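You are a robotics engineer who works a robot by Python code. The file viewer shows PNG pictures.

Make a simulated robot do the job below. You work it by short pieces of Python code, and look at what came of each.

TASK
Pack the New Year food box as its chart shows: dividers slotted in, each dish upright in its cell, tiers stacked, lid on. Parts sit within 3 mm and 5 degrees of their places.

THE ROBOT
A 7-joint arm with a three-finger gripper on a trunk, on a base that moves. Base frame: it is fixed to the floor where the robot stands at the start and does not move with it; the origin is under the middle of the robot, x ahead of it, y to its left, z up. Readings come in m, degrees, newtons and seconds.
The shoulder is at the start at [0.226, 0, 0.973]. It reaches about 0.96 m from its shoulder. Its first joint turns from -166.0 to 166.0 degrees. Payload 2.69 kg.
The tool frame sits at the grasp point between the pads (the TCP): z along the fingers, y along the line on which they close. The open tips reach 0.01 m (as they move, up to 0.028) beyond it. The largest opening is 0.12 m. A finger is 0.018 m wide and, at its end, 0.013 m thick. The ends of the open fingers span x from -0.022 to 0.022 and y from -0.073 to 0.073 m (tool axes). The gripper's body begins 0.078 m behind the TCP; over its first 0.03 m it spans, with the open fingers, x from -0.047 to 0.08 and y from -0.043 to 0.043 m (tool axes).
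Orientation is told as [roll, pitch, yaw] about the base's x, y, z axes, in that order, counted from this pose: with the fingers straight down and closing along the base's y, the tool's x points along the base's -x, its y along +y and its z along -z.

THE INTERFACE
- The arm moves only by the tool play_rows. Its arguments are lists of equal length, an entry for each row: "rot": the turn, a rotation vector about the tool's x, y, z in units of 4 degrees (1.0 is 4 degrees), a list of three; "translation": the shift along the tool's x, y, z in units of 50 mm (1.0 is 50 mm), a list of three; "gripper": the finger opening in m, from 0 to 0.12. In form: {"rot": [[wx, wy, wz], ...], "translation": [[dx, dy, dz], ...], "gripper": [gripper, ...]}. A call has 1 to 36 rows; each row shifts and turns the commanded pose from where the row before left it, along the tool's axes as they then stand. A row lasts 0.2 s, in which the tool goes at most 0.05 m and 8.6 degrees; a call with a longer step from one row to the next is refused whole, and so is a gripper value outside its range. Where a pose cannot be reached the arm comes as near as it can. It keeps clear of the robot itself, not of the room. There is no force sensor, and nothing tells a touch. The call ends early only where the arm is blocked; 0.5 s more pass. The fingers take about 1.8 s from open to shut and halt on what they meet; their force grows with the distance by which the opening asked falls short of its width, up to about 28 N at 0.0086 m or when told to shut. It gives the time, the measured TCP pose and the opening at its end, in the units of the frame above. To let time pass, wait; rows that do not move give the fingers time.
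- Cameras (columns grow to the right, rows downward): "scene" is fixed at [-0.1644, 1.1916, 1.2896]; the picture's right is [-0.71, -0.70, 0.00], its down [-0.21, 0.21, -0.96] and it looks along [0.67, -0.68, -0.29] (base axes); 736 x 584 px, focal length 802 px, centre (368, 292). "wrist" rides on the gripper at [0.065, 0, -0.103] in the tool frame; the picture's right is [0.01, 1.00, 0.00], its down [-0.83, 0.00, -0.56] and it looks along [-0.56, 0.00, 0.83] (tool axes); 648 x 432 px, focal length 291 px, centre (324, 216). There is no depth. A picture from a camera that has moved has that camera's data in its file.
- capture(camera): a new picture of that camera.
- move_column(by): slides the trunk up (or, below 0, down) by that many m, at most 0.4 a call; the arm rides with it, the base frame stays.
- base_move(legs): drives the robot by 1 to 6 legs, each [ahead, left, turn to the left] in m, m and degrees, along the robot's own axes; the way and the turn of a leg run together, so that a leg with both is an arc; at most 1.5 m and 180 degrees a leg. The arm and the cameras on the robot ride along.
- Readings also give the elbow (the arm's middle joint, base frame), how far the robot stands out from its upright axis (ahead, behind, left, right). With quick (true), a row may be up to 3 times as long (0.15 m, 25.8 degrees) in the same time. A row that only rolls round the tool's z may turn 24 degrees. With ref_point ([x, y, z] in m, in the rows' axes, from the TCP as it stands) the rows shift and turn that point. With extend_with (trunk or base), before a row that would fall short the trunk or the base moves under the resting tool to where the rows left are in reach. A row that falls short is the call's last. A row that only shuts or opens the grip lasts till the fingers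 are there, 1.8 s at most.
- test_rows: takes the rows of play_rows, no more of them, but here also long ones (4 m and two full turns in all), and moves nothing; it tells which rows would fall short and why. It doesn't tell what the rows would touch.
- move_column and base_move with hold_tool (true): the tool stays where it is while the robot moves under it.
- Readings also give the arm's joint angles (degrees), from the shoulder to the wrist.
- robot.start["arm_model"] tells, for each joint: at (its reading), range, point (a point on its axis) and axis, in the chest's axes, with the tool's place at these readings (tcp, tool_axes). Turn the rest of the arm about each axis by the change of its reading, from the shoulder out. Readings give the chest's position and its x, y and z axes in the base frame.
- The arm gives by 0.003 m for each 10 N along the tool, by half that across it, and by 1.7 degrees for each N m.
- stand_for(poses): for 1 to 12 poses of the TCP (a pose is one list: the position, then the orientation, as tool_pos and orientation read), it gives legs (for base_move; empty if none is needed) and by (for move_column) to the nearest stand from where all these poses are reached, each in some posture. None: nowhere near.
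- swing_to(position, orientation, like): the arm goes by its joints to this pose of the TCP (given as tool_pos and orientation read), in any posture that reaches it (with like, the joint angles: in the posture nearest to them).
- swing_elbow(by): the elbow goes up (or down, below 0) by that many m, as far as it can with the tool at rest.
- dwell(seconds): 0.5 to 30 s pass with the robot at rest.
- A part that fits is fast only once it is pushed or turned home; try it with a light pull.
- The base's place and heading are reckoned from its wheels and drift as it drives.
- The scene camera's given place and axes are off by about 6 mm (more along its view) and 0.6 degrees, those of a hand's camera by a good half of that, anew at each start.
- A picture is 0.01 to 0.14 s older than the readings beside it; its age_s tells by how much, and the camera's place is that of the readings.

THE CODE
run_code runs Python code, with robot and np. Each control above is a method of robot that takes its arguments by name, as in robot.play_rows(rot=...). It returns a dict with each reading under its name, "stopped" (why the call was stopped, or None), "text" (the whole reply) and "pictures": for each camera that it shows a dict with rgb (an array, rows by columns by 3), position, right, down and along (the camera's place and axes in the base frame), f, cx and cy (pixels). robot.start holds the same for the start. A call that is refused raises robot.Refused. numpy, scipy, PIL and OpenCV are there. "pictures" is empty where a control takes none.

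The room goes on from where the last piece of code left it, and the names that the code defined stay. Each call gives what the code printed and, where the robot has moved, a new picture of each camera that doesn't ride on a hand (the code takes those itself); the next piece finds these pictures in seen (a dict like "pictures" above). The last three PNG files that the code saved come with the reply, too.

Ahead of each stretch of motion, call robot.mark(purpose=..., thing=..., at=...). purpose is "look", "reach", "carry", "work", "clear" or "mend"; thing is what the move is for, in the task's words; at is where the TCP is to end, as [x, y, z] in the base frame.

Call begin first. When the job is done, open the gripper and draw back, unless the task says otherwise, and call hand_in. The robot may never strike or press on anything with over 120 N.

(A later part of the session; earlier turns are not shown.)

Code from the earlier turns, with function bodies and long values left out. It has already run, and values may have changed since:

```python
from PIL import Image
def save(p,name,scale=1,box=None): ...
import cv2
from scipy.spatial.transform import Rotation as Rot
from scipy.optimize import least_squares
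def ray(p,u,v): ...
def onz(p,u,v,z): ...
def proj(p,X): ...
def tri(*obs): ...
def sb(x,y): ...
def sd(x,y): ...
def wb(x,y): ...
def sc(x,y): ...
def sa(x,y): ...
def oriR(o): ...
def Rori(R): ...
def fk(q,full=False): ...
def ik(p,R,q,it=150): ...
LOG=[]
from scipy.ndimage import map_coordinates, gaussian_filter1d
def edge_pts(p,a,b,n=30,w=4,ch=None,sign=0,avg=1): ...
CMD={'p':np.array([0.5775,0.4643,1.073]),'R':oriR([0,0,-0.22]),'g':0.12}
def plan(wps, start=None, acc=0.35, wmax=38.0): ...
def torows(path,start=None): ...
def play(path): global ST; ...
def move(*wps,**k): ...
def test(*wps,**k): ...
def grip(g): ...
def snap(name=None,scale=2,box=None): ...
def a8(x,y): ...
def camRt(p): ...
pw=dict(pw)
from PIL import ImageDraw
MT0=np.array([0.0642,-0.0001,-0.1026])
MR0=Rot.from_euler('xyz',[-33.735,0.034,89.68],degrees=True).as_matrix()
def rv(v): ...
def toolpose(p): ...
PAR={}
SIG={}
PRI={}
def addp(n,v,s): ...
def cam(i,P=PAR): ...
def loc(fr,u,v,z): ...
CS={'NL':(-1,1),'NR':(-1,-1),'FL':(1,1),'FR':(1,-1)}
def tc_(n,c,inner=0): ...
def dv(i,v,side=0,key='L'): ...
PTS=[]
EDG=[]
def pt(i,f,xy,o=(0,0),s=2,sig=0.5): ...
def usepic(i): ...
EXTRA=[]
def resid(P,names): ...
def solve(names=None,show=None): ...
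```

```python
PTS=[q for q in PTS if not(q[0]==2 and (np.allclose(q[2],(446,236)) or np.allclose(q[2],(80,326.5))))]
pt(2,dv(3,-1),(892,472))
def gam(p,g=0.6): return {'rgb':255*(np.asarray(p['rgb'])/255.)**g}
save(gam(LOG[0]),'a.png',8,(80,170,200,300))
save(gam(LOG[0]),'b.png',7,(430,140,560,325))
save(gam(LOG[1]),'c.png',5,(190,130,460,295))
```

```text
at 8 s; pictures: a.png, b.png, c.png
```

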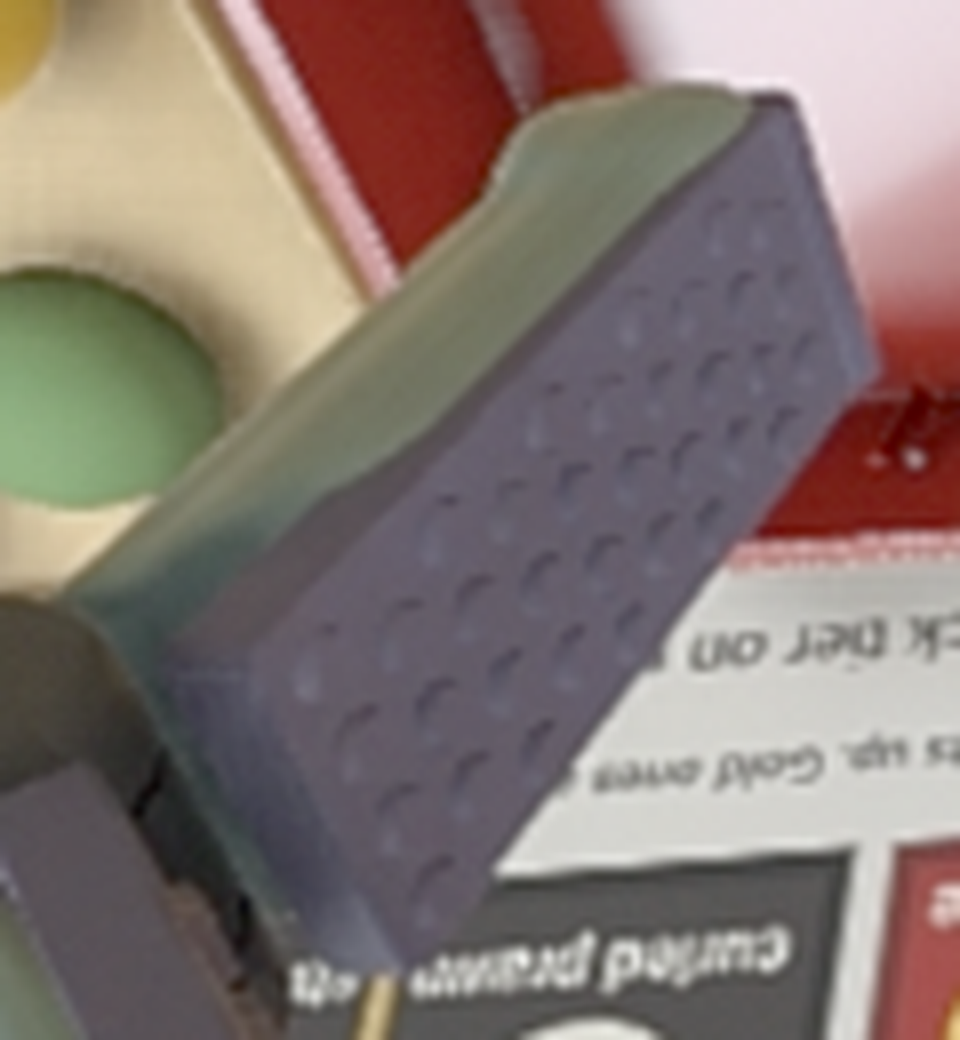

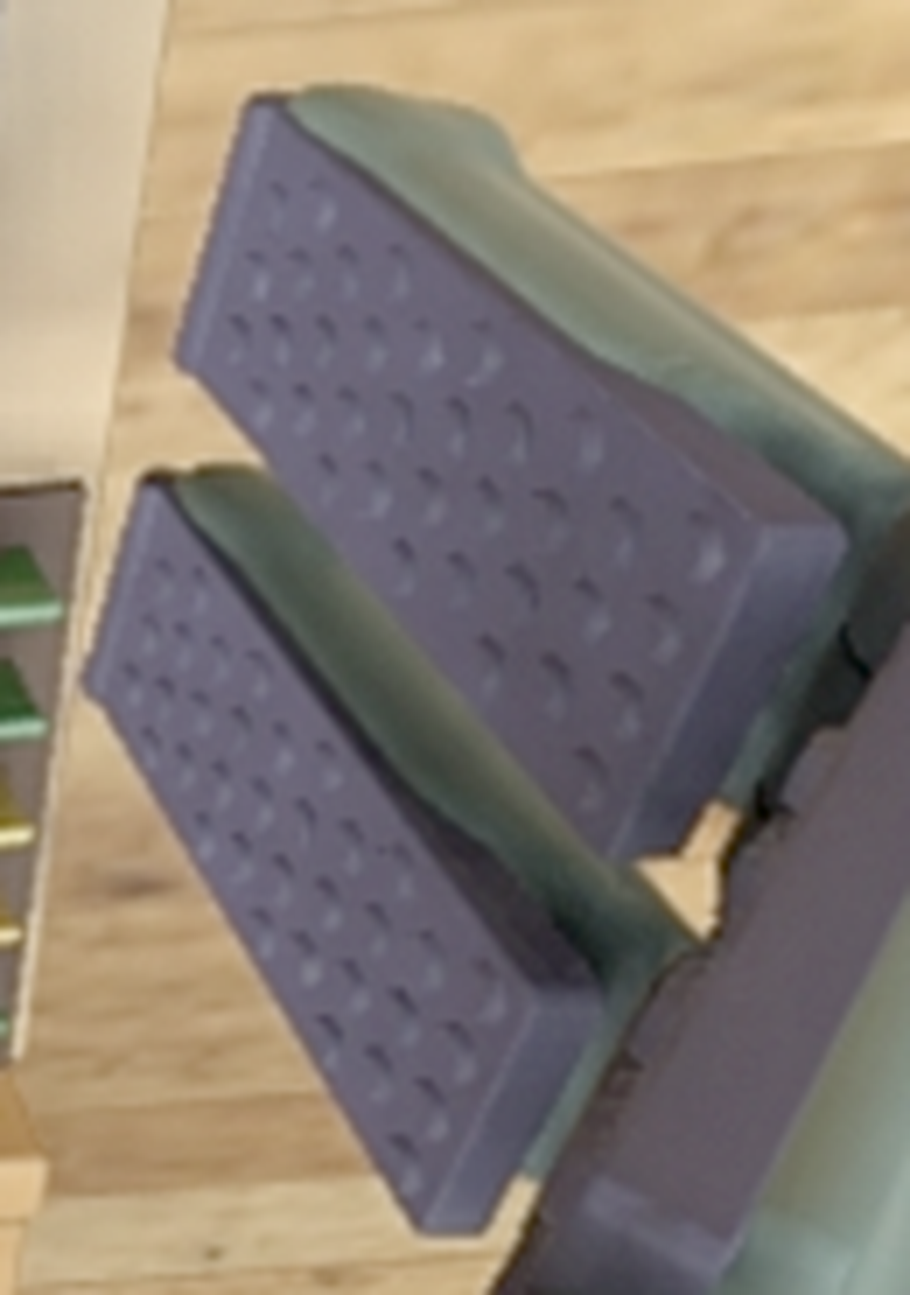

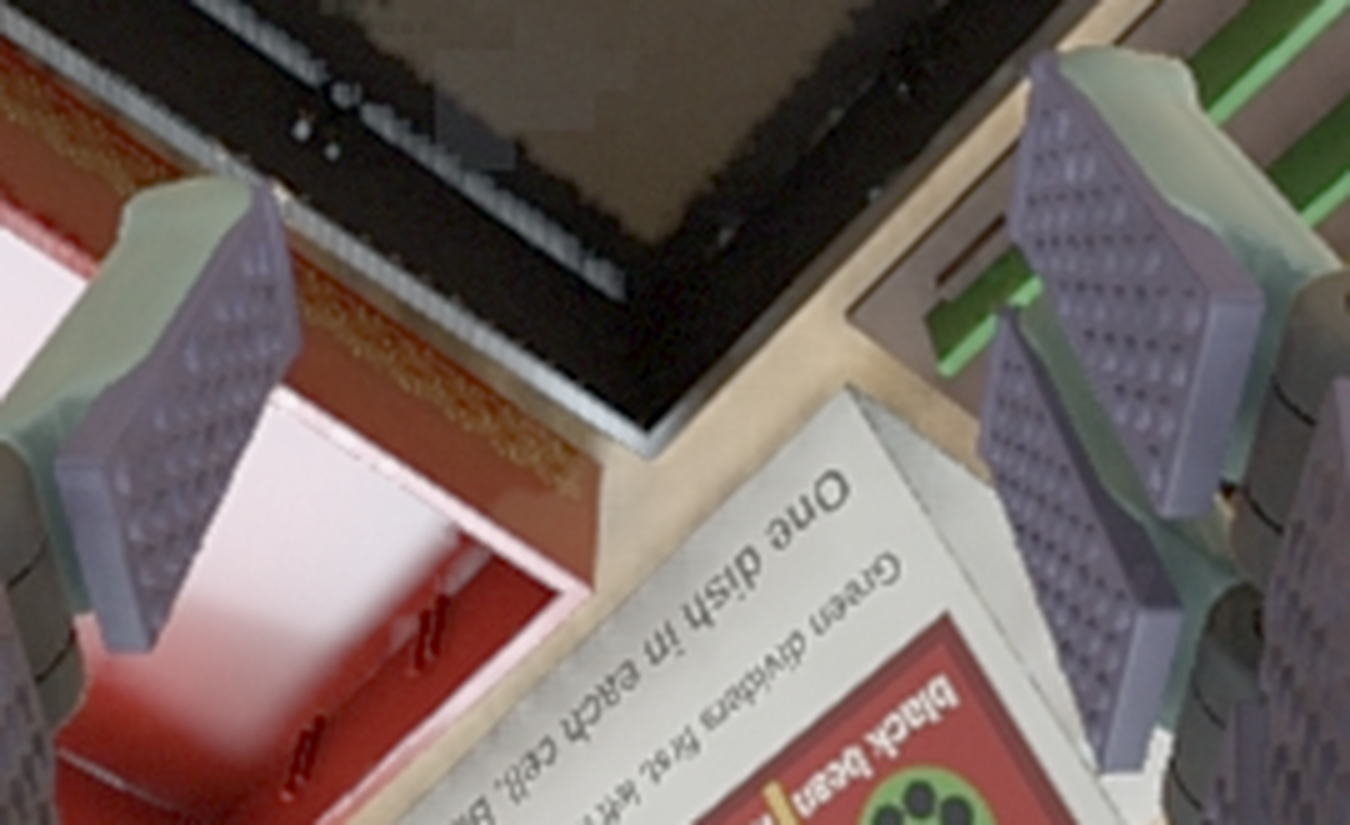

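```python
def camtool(P=PAR):
    Rc=MR0@rv(P['mr']);return dict(position=MT0+P['mt'],right=Rc[:,0],down=Rc[:,1],along=Rc[:,2],f=291.1,cx=324.,cy=216.)
addp('fw',[.0085,.0085],.001);addp('fs',.013,.0005);addp('fl',.04,.01);addp('fy',[0,0],.0007);addp('ft',[.010,.022,.028],[.0005,.01,.0007]);addp('fa',[0,0,0],.0003)
GO=[.1198,.0698,.0236];FP=[]
def fp(k,fing,sx,rear,xy,o,s): FP.append((k,fing,sx,rear,np.array(o)+np.array(xy)/s))
def fres(P):
    c=camtool(P);X=[]
    for k,f,sx,rear,uv in FP:
        X.append([f*P['fs'][0]+sx*P['fw'][rear],(1 if f else -1)*(GO[k]/2+P['fy'][rear])+P['fa'][k],P['ft'][k]-rear*P['fl'][0]])
    return ((proj(c,np.array(X))-np.array([q[4] for q in FP]))/0.6).ravel()
o=(80,170);fp(0,0,1,0,(795,95),o,8);fp(0,0,-1,0,(882,365),o,8);fp(0,0,1,1,(253,665),o,8);fp(0,0,-1,1,(402,975),o,8)
o=(430,140);fp(0,1,1,0,(248,98),o,7);fp(0,1,-1,0,(174,358),o,7);fp(0,1,1,1,(757,522),o,7);fp(0,-1,1,0,(140,478),o,7);fp(0,-1,-1,0,(81,688),o,7);fp(0,-1,1,1,(530,990),o,7);fp(0,-1,-1,1,(420,1233),o,7)
o=(190,130);fp(1,0,1,0,(272,183),o,5);fp(1,0,-1,0,(301,345),o,5);fp(1,0,1,1,(104,460),o,5);fp(1,0,-1,1,(152,650),o,5);fp(1,1,1,0,(1032,58),o,5);fp(1,1,1,1,(1209,293),o,5);fp(1,1,-1,1,(1163,517),o,5);fp(1,-1,1,0,(998,310),o,5);fp(1,-1,-1,0,(977,446),o,5);fp(1,-1,1,1,(1135,608),o,5);fp(1,-1,-1,1,(1101,773),o,5)
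o=(210,120);fp(2,0,1,0,(424,224),o,5);fp(2,0,1,1,(350,490),o,5);fp(2,0,-1,1,(363,679),o,5);fp(2,1,1,0,(672,95),o,5);fp(2,1,1,1,(745,334),o,5);fp(2,1,-1,1,(728,544),o,5);fp(2,-1,1,0,(663,343),o,5);fp(2,-1,1,1,(720,637),o,5);fp(2,-1,-1,1,(711,797),o,5)
EXTRA.append(fres)
solve()
print((fres(PAR)*.6).round(1))
```

```text
rms 0.74
mt [ 0.0015  0.002  -0.0004] +- [0.0003 0.0003 0.0006]
mr [ 0.3324 -0.0304  0.2587] +- [0.0998 0.0911 0.0643]
red [0.6928 0.2774 4.3469] +- [0.0006 0.0008 0.1556]
blk [0.6579 0.5048 6.2791] +- [0.0004 0.0004 0.1099]
W [0.0973] +- [0.0002]
wall [0.0056] +- [0.0003]
ztop [0.817] +- [0.001]
dzb [-0.0003] +- [0.0005]
rack [0.7988 0.5626 6.3608] +- [0.0006 0.0007 0.1603]
pitch [0.035] +- [0.0002]
L [0.0912] +- [0.0003]
th [0.002] +- [0.001]
zd [0.7892] +- [0.0011]
zd2 [-0.0002] +- [0.0005]
slot [0.0316] +- [0.0002]
d0 [0.     0.0002] +- [0.0004 0.0005]
d1 [0.     0.0001] +- [0.0003 0.0005]
d2 [0. 0.] +- [0.0004 0.0005]
d3 [-0.0001  0.0001] +- [0.0004 0.0005]
d4 [-0.     -0.0003] +- [0.0004 0.0005]
d5 [ 0.0001 -0.0001] +- [0.0004 0.0005]
c0 [-0.0001 -0.0003  0.0002 -0.0536  0.0065  0.0328] +- [0.0004 0.0004 0.0004 0.0762 0.0697 0.0616]
c1 [ 0.0002  0.0002 -0.0008  0.0172 -0.0182 -0.0126] +- [0.0003 0.0003 0.0005 0.0678 0.0683 0.0606]
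c2 [-0.0001  0.      0.0004  0.0141 -0.0038 -0.0448] +- [0.0004 0.0004 0.0005 0.0774 0.0733 0.0736]
fw [0.0087 0.0086] +- [0.0001 0.0001]
fs [0.0129] +- [0.0001]
fl [0.0459] +- [0.0003]
fy [0.0001 0.0018] +- [0.0002 0.0001]
ft [0.01   0.0253 0.0279] +- [0.0004 0.0004 0.0004]
fa [-0.0001  0.      0.    ] +- [0.0002 0.0002 0.0002]
[-0.   0.2 -0.8  0.  -0.9 -1.5  1.3 -0.4 -0.2 -0.3 -0.2  0.   0.6  1.   0.  -0.8 -0.  -0.6  0.7  0.5 -0.3 -0.   1.   1.   0.3  0.2  0.1  0.7  0.3
  0.4  0.  -0.5 -0.1  0.9 -0.9 -0.7 -0.3 -0.5 -0.2  1.   0.4 -0.2 -0.5 -0.2 -0.2  0.6 -0.8  0.5  0.3 -0.1  0.6  0.2 -0.1 -1.1  0.  -0.4  0.3  0.5
  0.2 -0.4 -0.4  0.3]
at 8 s; pictures: none, as the robot has not moved
```

```python
def gripmask(g):
    c=camtool();m=np.zeros((432,648),np.uint8);m[355:]=1
    tz=tipz(g)
    for x0,sg in [(0,-1),(.013,1),(-.013,1)]:
        for box in [((g/2-.001,g/2+.016),(tz-.047,tz+.001)),((g/2+.003,g/2+.024),(tz-.058,tz-.034))]:
            X=np.array([[x0+sx*.0105,sg*y,z] for sx in(-1,1) for y in box[0] for z in box[1]])
            cv2.fillConvexPoly(m,cv2.convexHull(proj(c,X).astype(np.int32)),1)
        X=np.array([[x0+sx*.011,sg*y,z] for sx in(-1,1) for y,z in [(g/2+.003,tz-.05),(g/2+.023,tz-.05),(.012,-.08),(.04,-.08)]])
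        cv2.fillConvexPoly(m,cv2.convexHull(proj(c,X).astype(np.int32)),1)
    return cv2.dilate(m,np.ones((5,5),np.uint8))
def tipz(g): return float(np.interp(g,[0,.0236,.035,.05,.06,.07,.095,.12],[.0268,.0279,.028,.0275,.0266,.0253,.0195,.010]))
def findedge(i,fa,fb,s0=.06,s1=.94,n=24,w=1.6,ch=None,thr=.45,mask=True):
    c=cam(i);A,B=fa(PAR),fb(PAR);p=LOG[i]
    if 'mask' not in p: p['mask']=gripmask(p['open'])
    if 'imf' not in p: p['imf']=np.asarray(p['rgb']).astype(float)
    im=p['imf'];out=[];s=np.arange(-w-1.5,w+1.51,.1)
    for f in np.linspace(s0,s1,n):
        X=A+(B-A)*f
        if (X-c['position'])@c['along']<.02: continue
        u=proj(c,X);t=proj(c,X+(B-A)*.001)-u;t/=np.linalg.norm(t);nn=np.array([-t[1],t[0]])
        if not(5<u[0]<643 and 5<u[1]<427) or (mask and p['mask'][int(u[1]),int(u[0])]): continue
        pr=0
        for k in range(-2,3):
            Q=u+k*t+s[:,None]*nn
            pr=pr+np.stack([map_coordinates(im[...,j],[Q[:,1]-.5,Q[:,0]-.5],order=1,mode='nearest') for j in range(3)],1)/5
        g=gaussian_filter1d(pr,4,axis=0,order=1,mode='nearest')*10
        m=(np.linalg.norm(g,axis=1) if ch is None else g@np.array(ch,float))[15:-15]
        j=np.argmax(m)
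        if j in(0,len(m)-1) or m[j]<5: continue
        out.append(u+s[15+j]*nn)
    E=np.array(out)
    if len(E)<4: return None
    best=None
    for a in range(len(E)):
        for b in range(a+2,len(E)):
            t=E[b]-E[a];t/=np.linalg.norm(t);d=np.abs((E-E[a])@np.array([-t[1],t[0]]));k=np.sum(np.maximum(0,1-d/thr))
            if best is None or k>best[0]: best=(k,d<thr)
    E=E[best[1]]
    return E if len(E)>=4 else None
def addedge(i,fa,fb,sig=.9,**k):
    E=findedge(i,fa,fb,**k)
    if E is not None: EDG.append((i,fa,fb,E,sig))
    return E
SIDES={'N':('NL','NR'),'F':('FL','FR'),'L':('NL','FL'),'R':('NR','FR')}
def addtier(i,n,sides='NFLR',inner='NFLR',**k):
    for s,(a,b) in SIDES.items():
        if s in sides: addedge(i,tc_(n,a),tc_(n,b),**k)
        if s in inner: addedge(i,tc_(n,a,1),tc_(n,b,1),**k)
def overlay(i,name,box=(0,0,648,432),scale=2,lines=(),pts=(),g=0.7,edges=True,c=None):
    c=c or cam(i);im=Image.fromarray((255*(np.asarray(c['rgb'])/255.)**g).astype(np.uint8)).crop(box);im=im.resize((im.width*scale,im.height*scale),Image.BICUBIC);d=ImageDraw.Draw(im)
    T=lambda u:tuple((np.array(u)-box[:2])*scale)
    for A,B in lines:
        X=np.linspace(A,B,30);X=X[(X-c['position'])@c['along']>.01]
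        if len(X)>1: d.line([T(u) for u in proj(c,X)],fill=(0,255,255),width=1)
    for X in pts:
        x,y=T(proj(c,X));d.line([x-4,y,x+4,y],fill=(255,0,255));d.line([x,y-4,x,y+4],fill=(255,0,255))
    if edges:
      for e in EDG:
        if e[0]==i:
            for u in e[3]: x,y=T(u);d.ellipse([x-1,y-1,x+1,y+1],fill=(255,255,0))
    im.save(name)
def tierlines(n): return [(tc_(n,a,k)(PAR),tc_(n,b,k)(PAR)) for a,b in SIDES.values() for k in(0,1)]
EDG.clear()
for i in (0,1): addtier(i,'red');addtier(i,'blk')
addtier(2,'blk','LRF','L');addtier(2,'red','LF','')
for i in range(3):
    for d in range(6):
        for sd_ in(-1,1): addedge(i,dv(d,-1,sd_),dv(d,1,sd_),w=1.2)
solve()
for e in EDG[:36]:
    i,fa,fb,E,s=e;c=cam(i);n=np.cross(fa(PAR)-c['position'],fb(PAR)-c['position']);l=np.array([n@c['right'],n@c['down'],n@c['along']])
    r=((E[:,0]-324)*l[0]+(E[:,1]-216)*l[1]+291.1*l[2])/np.hypot(l[0],l[1]);print(i,len(E),r.mean().round(2),end=' | ')
for i,nm in enumerate('abc'): overlay(i,nm+'.png',lines=tierlines('red')+tierlines('blk'))
```

```text
rms 0.45
mt [ 0.0017  0.0018 -0.0003] +- [0.0002 0.0003 0.0006]
mr [0.2521 0.0448 0.2758] +- [0.0746 0.0799 0.0628]
red [0.6928 0.2778 4.3551] +- [0.0005 0.0006 0.1144]
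blk [0.6583 0.5049 6.2931] +- [0.0004 0.0004 0.0995]
W [0.0974] +- [0.0002]
wall [0.0052] +- [0.0001]
ztop [0.8175] +- [0.0008]
dzb [0.0001] +- [0.0003]
rack [0.7988 0.563  6.242 ] +- [0.0006 0.0006 0.1149]
pitch [0.035] +- [0.0002]
L [0.0911] +- [0.0003]
th [0.002] +- [0.]
zd [0.7904] +- [0.0009]
zd2 [-0.0004] +- [0.0004]
slot [0.0314] +- [0.0002]
d0 [0. 0.] +- [0.0004 0.0005]
d1 [ 0. -0.] +- [0.0003 0.0005]
d2 [ 0. -0.] +- [0.0002 0.0005]
d3 [-0.0001  0.0001] +- [0.0003 0.0005]
d4 [ 0.     -0.0001] +- [0.0003 0.0005]
d5 [0.     0.0001] +- [0.0004 0.0005]
c0 [-0.0001 -0.0005  0.     -0.0361 -0.0086  0.0191] +- [0.0004 0.0005 0.0003 0.0647 0.0638 0.0546]
c1 [ 0.0003  0.0004 -0.0005  0.0295 -0.0041 -0.0507] +- [0.0003 0.0003 0.0003 0.061  0.0607 0.0551]
c2 [-0.0002  0.      0.0004  0.0004 -0.0337 -0.0077] +- [0.0004 0.0003 0.0004 0.07   0.0674 0.0583]
fw [0.0087 0.0086] +- [0.0001 0.0001]
fs [0.0129] +- [0.0001]
fl [0.0459] +- [0.0003]
fy [0.0001 0.0018] +- [0.0002 0.0001]
ft [0.01   0.0253 0.0279] +- [0.0004 0.0004 0.0004]
fa [-0.0001 -0.      0.    ] +- [0.0002 0.0002 0.0002]
0 20 -0.3 | 0 17 0.32 | 0 15 -0.03 | 0 17 0.26 | 0 21 -0.0 | 0 24 -0.08 | 0 13 0.19 | 0 13 0.24 | 0 20 0.11 | 0 12 -0.25 | 0 20 0.02 | 0 23 0.08 | 0 24 -0.34 | 0 22 -0.03 | 0 17 0.26 | 0 23 -0.0 | 1 13 -0.65 | 1 22 0.43 | 1 20 -0.0 | 1 23 0.07 | 1 16 -0.01 | 1 9 -0.26 | 1 4 0.25 | 1 4 -0.09 | 1 12 0.0 | 1 10 -0.15 | 1 21 0.02 | 1 21 0.1 | 1 9 -0.42 | 1 7 -0.11 | 1 19 0.12 | 1 20 0.44 | 2 9 -0.19 | 2 9 -0.46 | 2 4 1.4 | 2 6 0.2 |
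at 8 s; pictures: a.png, b.png, c.png
```

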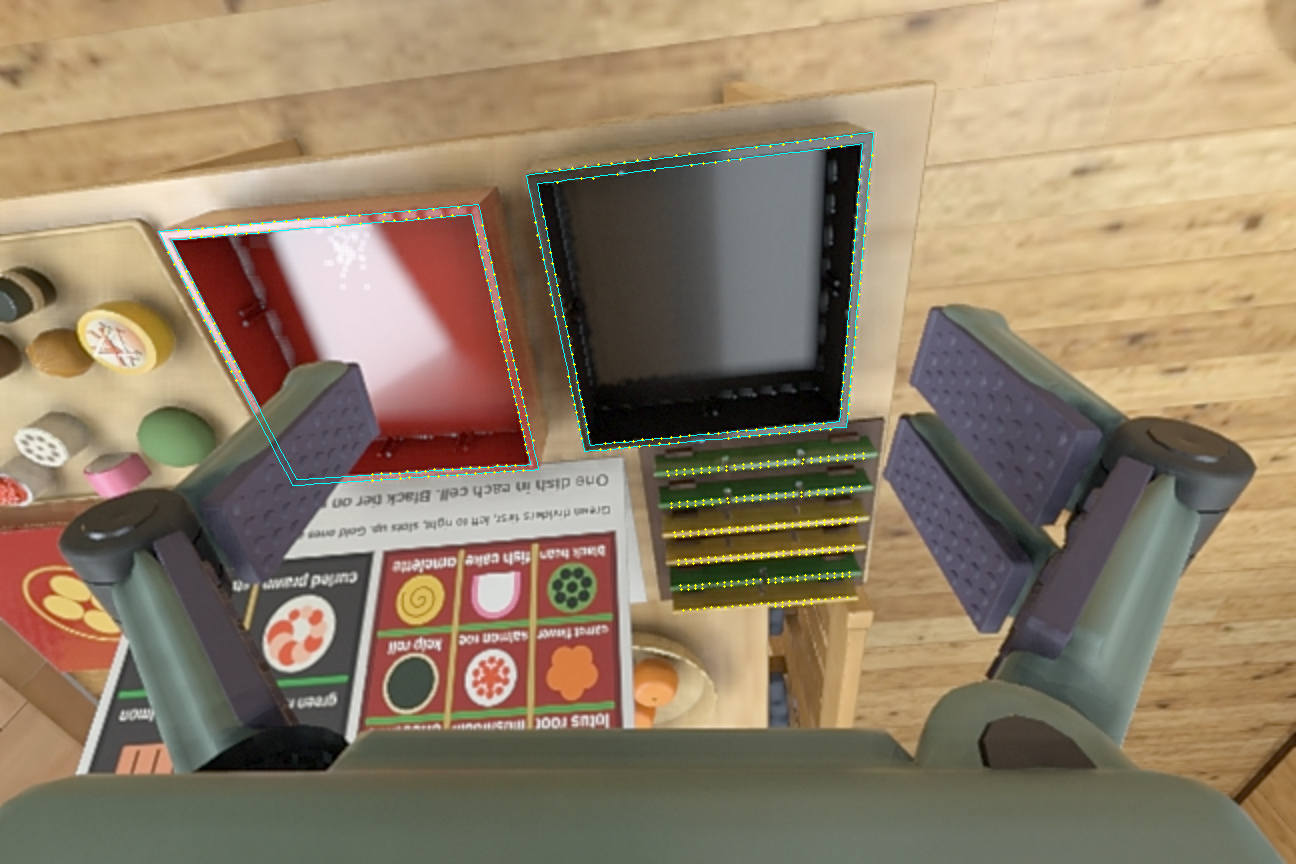

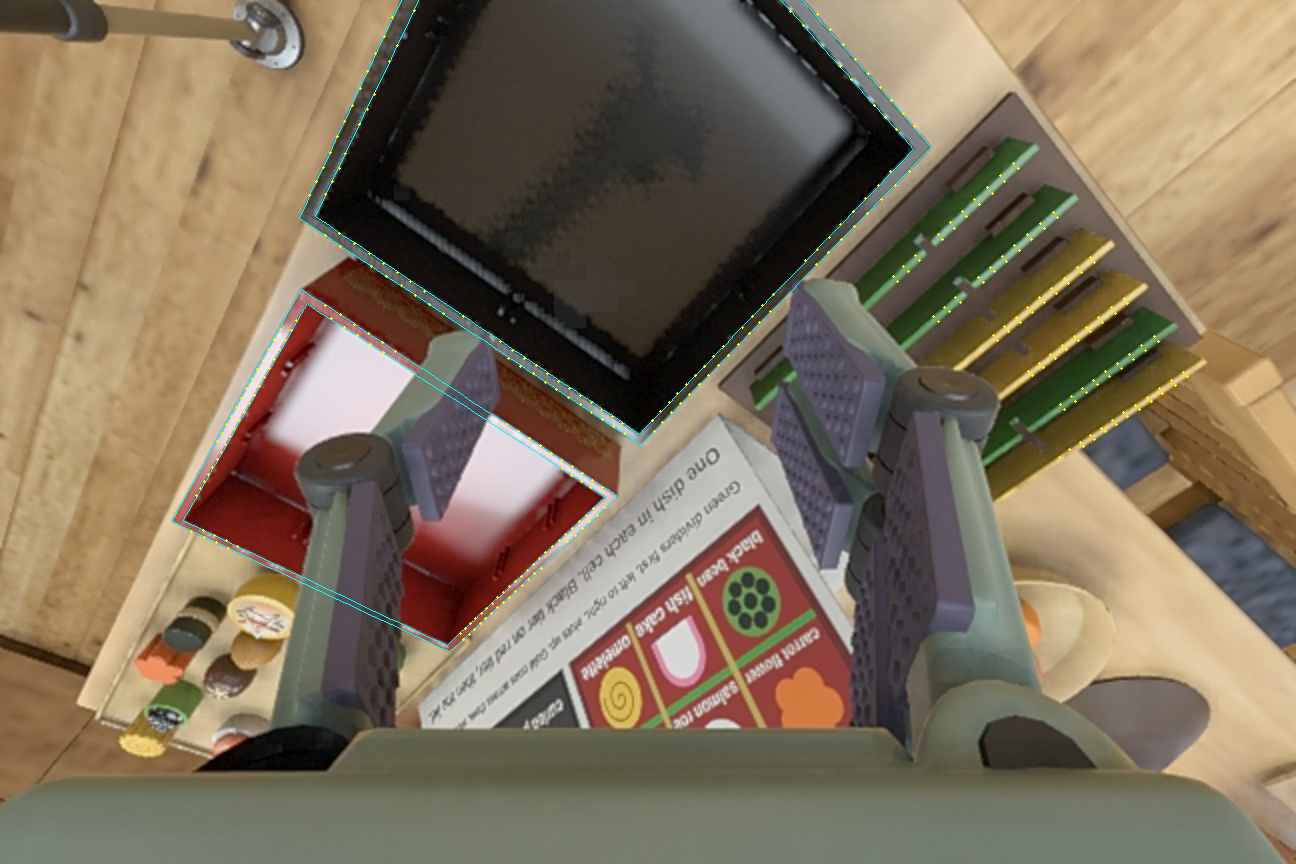

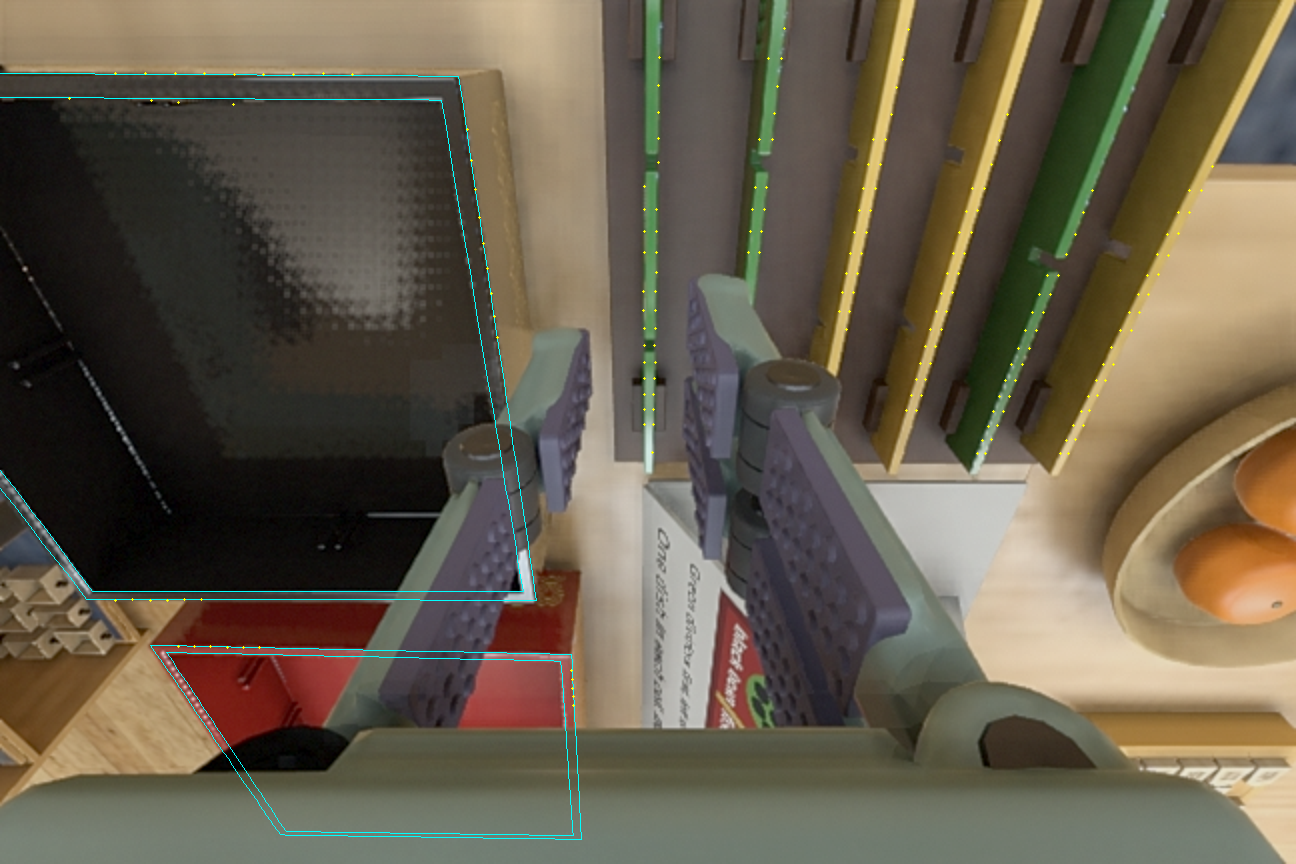

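```python
def tolocal(fr,X):
    a=np.radians(fr[2]);d=np.array(X[:2])-fr[:2];return np.array([d[0]*np.cos(a)+d[1]*np.sin(a),-d[0]*np.sin(a)+d[1]*np.cos(a),X[2]])
def onplane(c,u,v,fr,axis,val):
    o,d=ray(c,u,v);a=tolocal(fr,o);b=tolocal(fr,o+d)-a
    return a+b*(val-a[axis])/b[axis]
c0,c1,c2=cam(0),cam(1),cam(2)
rk=PAR['rack'];bl=PAR['blk'];rd=PAR['red']
print('div bottom',onplane(c1,410+565/6,30+232/6,rk,0,-.002),onplane(c1,410+680/6,30+373/6,rk,0,.033),onplane(c2,1022/2,440/2,rk,0,.173),onplane(c2,947/2,438/2,rk,0,.138))
print('slot bottom',onplane(c1,410+297/6,30+540/6,rk,0,0),onplane(c2,1035/2,255/2,rk,0,.14),onplane(c2,1128/2,252/2,rk,0,.173))
print('guides',[tolocal(bl,tri((c1,190+a[0]/5,130+a[1]/5),(c2,b[0]/2,b[1]/2))[0]) for a,b in [((302,130),(321,547)),((333,152),(337,547))]])
print('floor',onplane(c2,165/2,508/2,bl,0,-.0925),onplane(c2,22/2,265/2,bl,0,-.0925),onplane(c2,400/2,515/2,bl,1,-.0925),onplane(c1,75+210/5,90+735/5,rd,1,-.0925))
print('outer bottom',onplane(c2,500/2,69/2,bl,0,.0975),onplane(c2,580/2,571/2,rd,1,.0975),onplane(c0,70+893/5,80+68/5,rd,1,.0975))
print('rack corner',tri((c1,190+847/5,130+318/5),(c2,614/2,461/2)),'chart corner',tri((c1,190+848/5,130+385/5),(c2,644/2,484/2)))
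save(gam(LOG[2],.4),'a.png',10,(0,155,60,210));save(gam(LOG[2],.4),'b.png',12,(140,245,200,290));save(gam(LOG[2],.7),'c.png',8,(305,0,450,100))
```

```text
div bottom [-0.002   0.0906  0.7677] [0.033  0.091  0.7671] [ 0.173  -0.0892  0.7664] [ 0.138  -0.0884  0.7662]
slot bottom [0.     0.0315 0.7773] [ 0.14   -0.0007  0.777 ] [0.173  0.0007 0.7774]
guides [array([-0.0041, -0.0893,  0.7944]), array([ 0.0035, -0.0892,  0.7948])]
floor [-0.0925 -0.0874  0.769 ] [-0.0925  0.0334  0.7686] [ 0.0218 -0.0925  0.768 ] [-0.0901 -0.0925  0.7682]
outer bottom [0.0975 0.0976 0.7682] [0.0964 0.0975 0.7651] [-0.0975  0.0975  0.7662]
rack corner (array([0.7939, 0.4591, 0.7656]), [0.0001, 0.0001]) chart corner (array([0.8097, 0.4459, 0.7644]), [0.0001, 0.0001])
at 8 s; pictures: a.png, b.png, c.png
```

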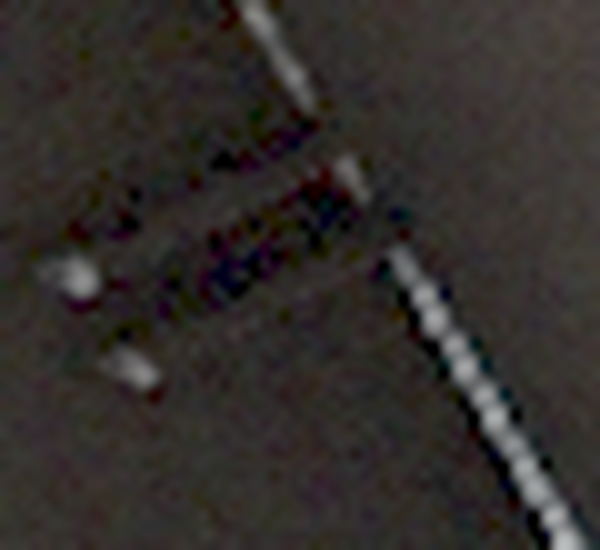

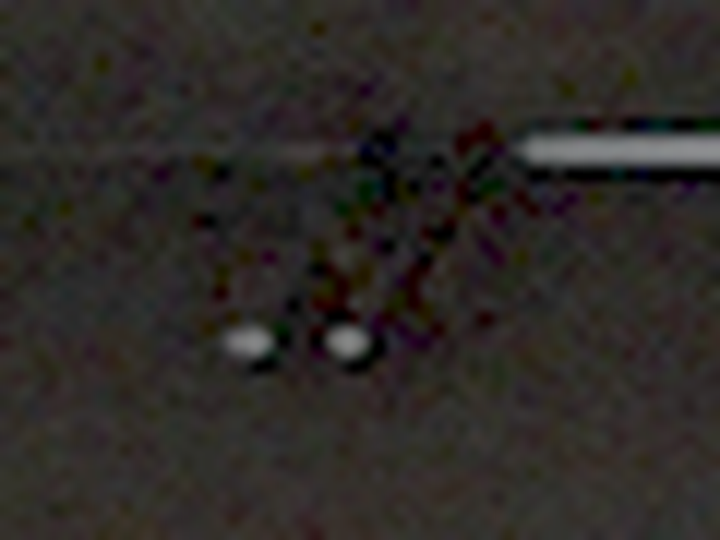

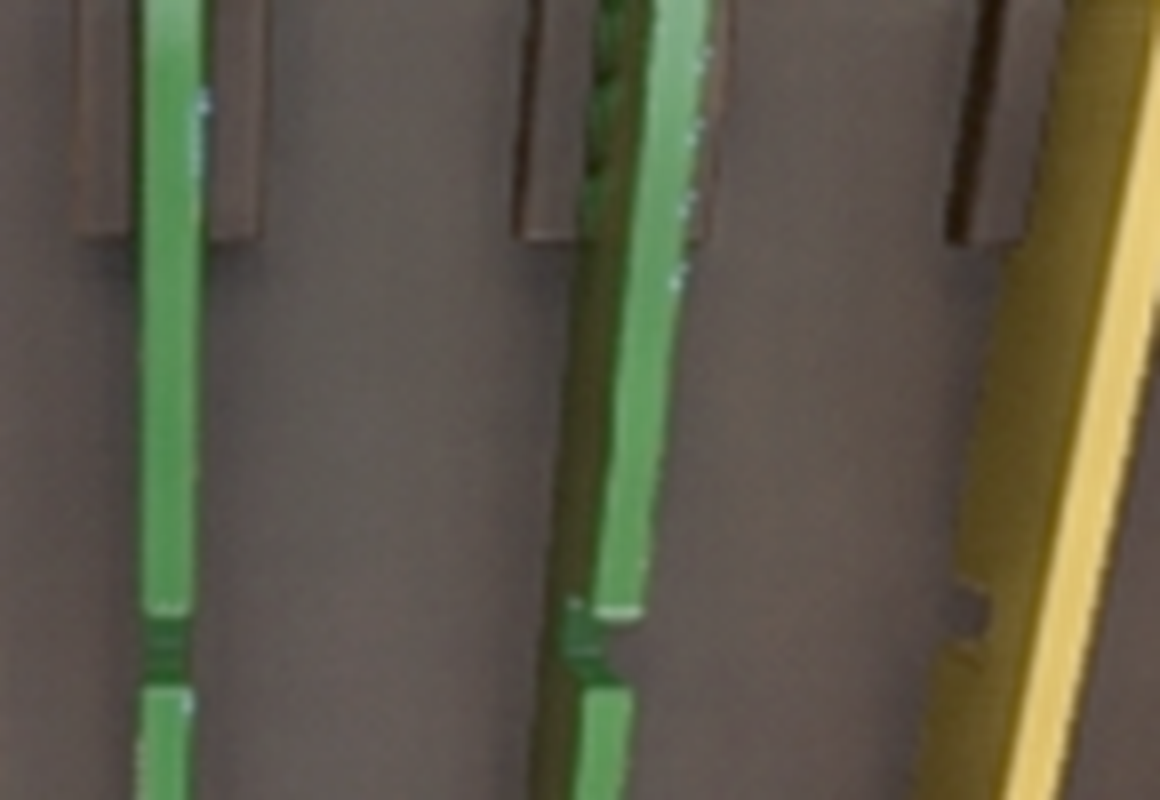

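```python
def rebase(i):
    c=cam(i);print('rebase mm',((c['t']-CMD['p'])*1000).round(2),'deg',np.degrees(Rot.from_matrix(c['R']@CMD['R'].T).as_rotvec()).round(2));CMD['p']=c['t'].copy();CMD['R']=c['R'].copy()
rebase(2)
rk=PAR['rack'].copy();ZG=0.8035
g=loc(rk,0,0,ZG)
robot.mark(purpose='reach',thing='green divider',at=g.tolist())
move(dict(p=g+[0,0,.04],o=[0,0,rk[2]-90],g=0.02,v=.12),dict(p=g,g=0.018,v=.08))
snap('a.png')
grip(0.0)
p=snap('b.png')
```

```text
rebase mm [ 1.06 -1.7   0.79] deg [-0.02  0.08 -0.22]
t 9.7 rows 6 pos [0.7984, 0.5645, 0.8033] [0.0, 0.1, -83.5] open 0.0185 | err mm [-0.4  1.5 -0.2] deg [0.1  0.01 0.26] | q [18.9, 104.9, -94.1, 95.3, -75.5, 84.6, -21.6] chest z 0.9731
pic 3
t 10.5 rows 1 pos [0.7988, 0.5645, 0.8033] [0.2, 0.1, -83.6] open 0.0043 | err mm [-0.   1.5 -0.2] deg [ 0.12 -0.19  0.16] | q [18.9, 104.9, -94.1, 95.3, -75.5, 84.6, -21.4] chest z 0.9731
pic 4
at 11 s; pictures: scene, a.png, b.png
```

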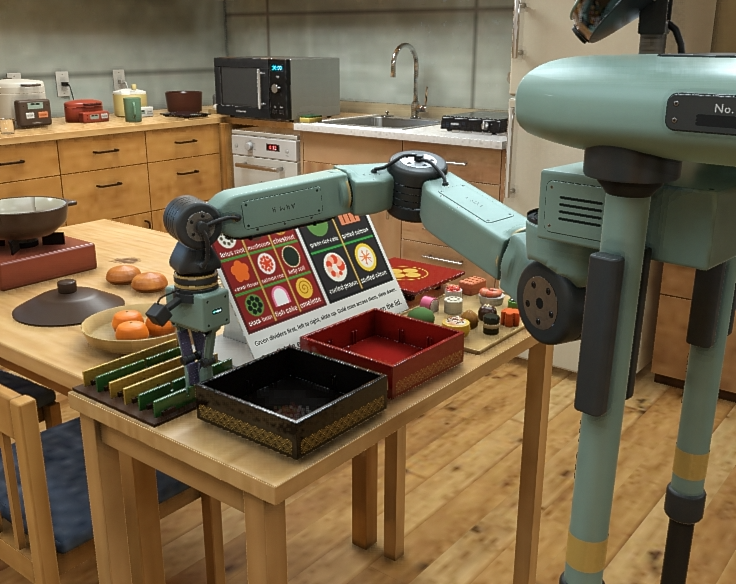

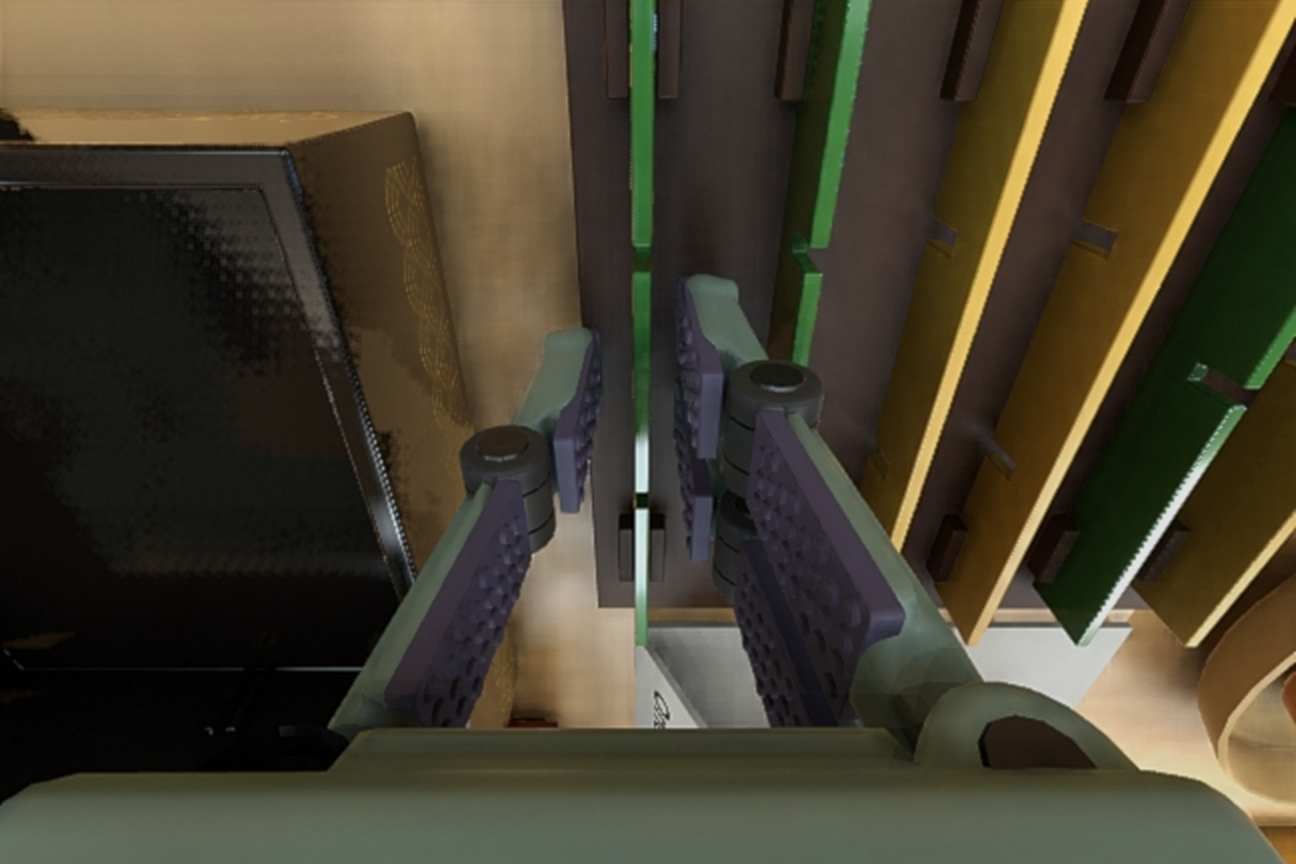

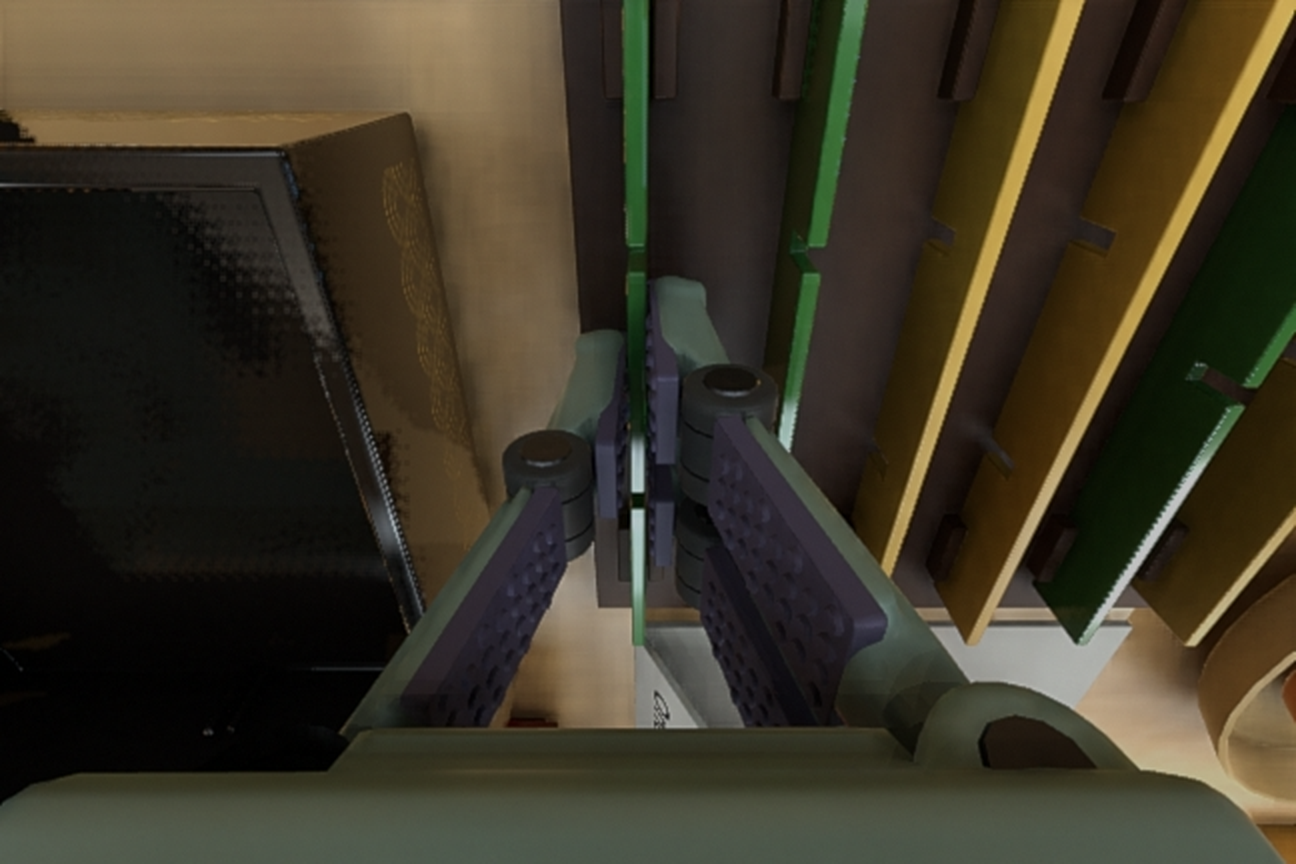

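```python
def profile_edge(p,c,X0,X1,ch=None,n=200):
    # strongest changes along the 3-D segment X0..X1; returns fractions
    im=np.asarray(p['rgb']).astype(float);f=np.linspace(0,1,n);U=proj(c,X0+(X1-X0)*f[:,None]);L=np.linalg.norm(U[-1]-U[0])
    pr=sum(np.stack([map_coordinates(im[...,j],[U[:,1]-.5,U[:,0]-.5+k],order=1,mode='nearest') for j in range(3)],1) for k in(-.7,0,.7))/3
    g=gaussian_filter1d(pr,0.45*n/L,axis=0,order=1,mode='nearest');return f,U,g*n/L
usepic(3)
for xy,f in [((641,646),dv(0,-1)),((974,645),dv(3,-1)),((1084,646),dv(4,-1)),((1190,647),dv(5,-1)),((643,259),dv(0,1,key='slot')),((642,500),dv(0,-1,key='slot')),((816,261),dv(1,1,key='slot')),((1246,397),dv(4,0))]: pt(3,f,xy,sig=.7)
for d in range(6):
    for sd_ in(-1,1): addedge(3,dv(d,-1,sd_),dv(d,1,sd_),w=2.5,sig=1.3)
addtier(3,'blk','LF','L',w=2.5,sig=1.3)
solve(show=['mt','mr','red','blk','rack','L','slot','zd','ztop','W','wall','c2','c3','th'])
print(cam(3)['t'],Rori(cam(3)['R']))
overlay(3,'a.png',lines=tierlines('blk'),pts=[dv(d,-1)(PAR) for d in range(6)])
save(gam(LOG[4],.8),'b.png',6,(280,110,360,335))
```

```text
rms 0.46
mt [ 0.0017  0.0018 -0.0003] +- [0.0002 0.0003 0.0006]
mr [0.2409 0.066  0.2738] +- [0.0701 0.0788 0.0623]
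red [0.6932 0.2779 4.3642] +- [0.0005 0.0006 0.1128]
blk [0.6585 0.5051 6.3064] +- [0.0003 0.0004 0.0976]
W [0.0975] +- [0.0002]
wall [0.0053] +- [0.0001]
ztop [0.8174] +- [0.0007]
rack [0.7993 0.5633 6.2461] +- [0.0005 0.0006 0.1093]
L [0.0911] +- [0.0003]
th [0.002] +- [0.]
zd [0.7902] +- [0.0007]
slot [0.0314] +- [0.0002]
c2 [ 0.0002  0.0004  0.0006  0.0252 -0.0474  0.0075] +- [0.0003 0.0003 0.0003 0.0706 0.0667 0.0532]
c3 [-0.0006 -0.0004 -0.0002 -0.0033  0.0325 -0.0349] +- [0.0004 0.0004 0.0003 0.0745 0.0751 0.0639]
[0.7985 0.5644 0.8036] [ -0.0177   0.0411 -83.5563]
at 11 s; pictures: a.png, b.png
```

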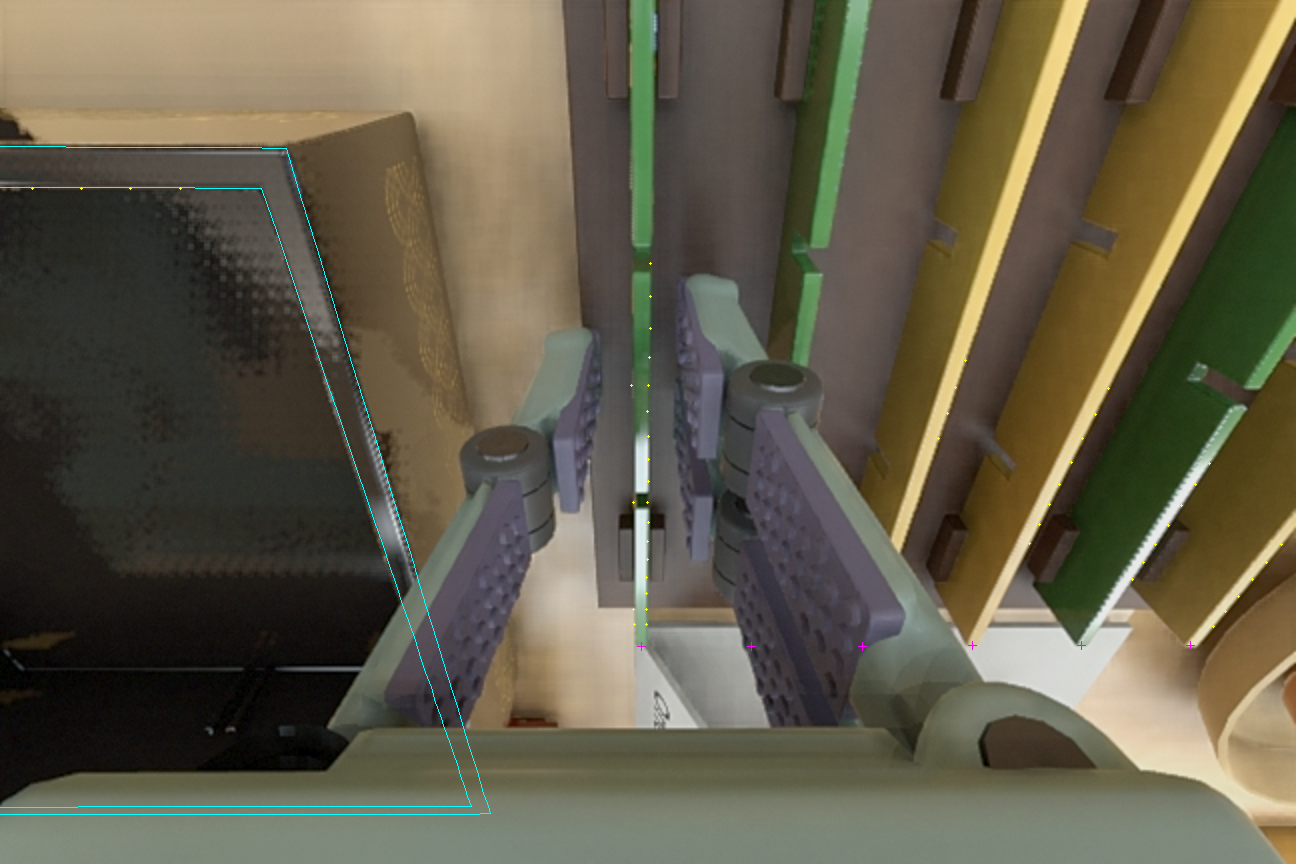

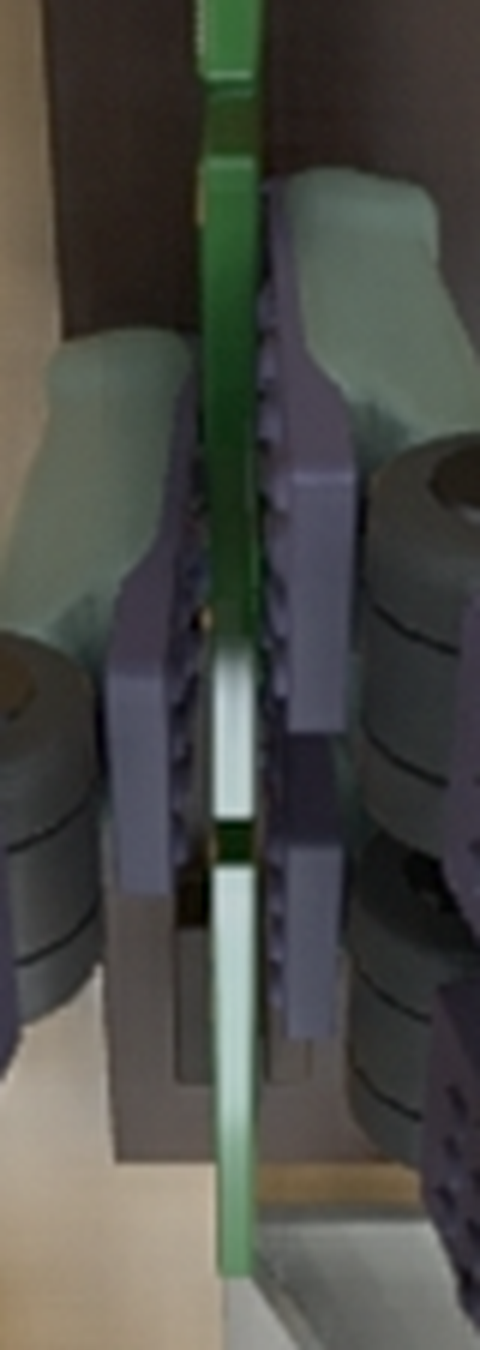

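```python
rd=PAR['red'].copy()
tg=loc(rd,.0315,0.001,0.863)
robot.mark(purpose='carry',thing='green divider',at=[tg[0],tg[1],0.806])
p0=CMD['p'].copy()
move(dict(p=[p0[0],p0[1],0.88],v=.1,r=.03),dict(p=[tg[0]+.005,tg[1]+.03,0.88],o=[0,0,rd[2]-90],v=.2,r=.02),dict(p=tg,v=.08))
p=snap('a.png')
```

```text
t 13.7 rows 14 pos [0.7257, 0.2824, 0.8597] [0.0, -0.2, -85.3] open 0.0043 | err mm [ 1.2  1.1 -3.3] deg [-0.2  -0.02  0.34] | q [66.9, 105.7, -78.6, 121.5, -70.9, 91.3, -38.5] chest z 0.9732
pic 5
at 14 s; pictures: scene, a.png
```

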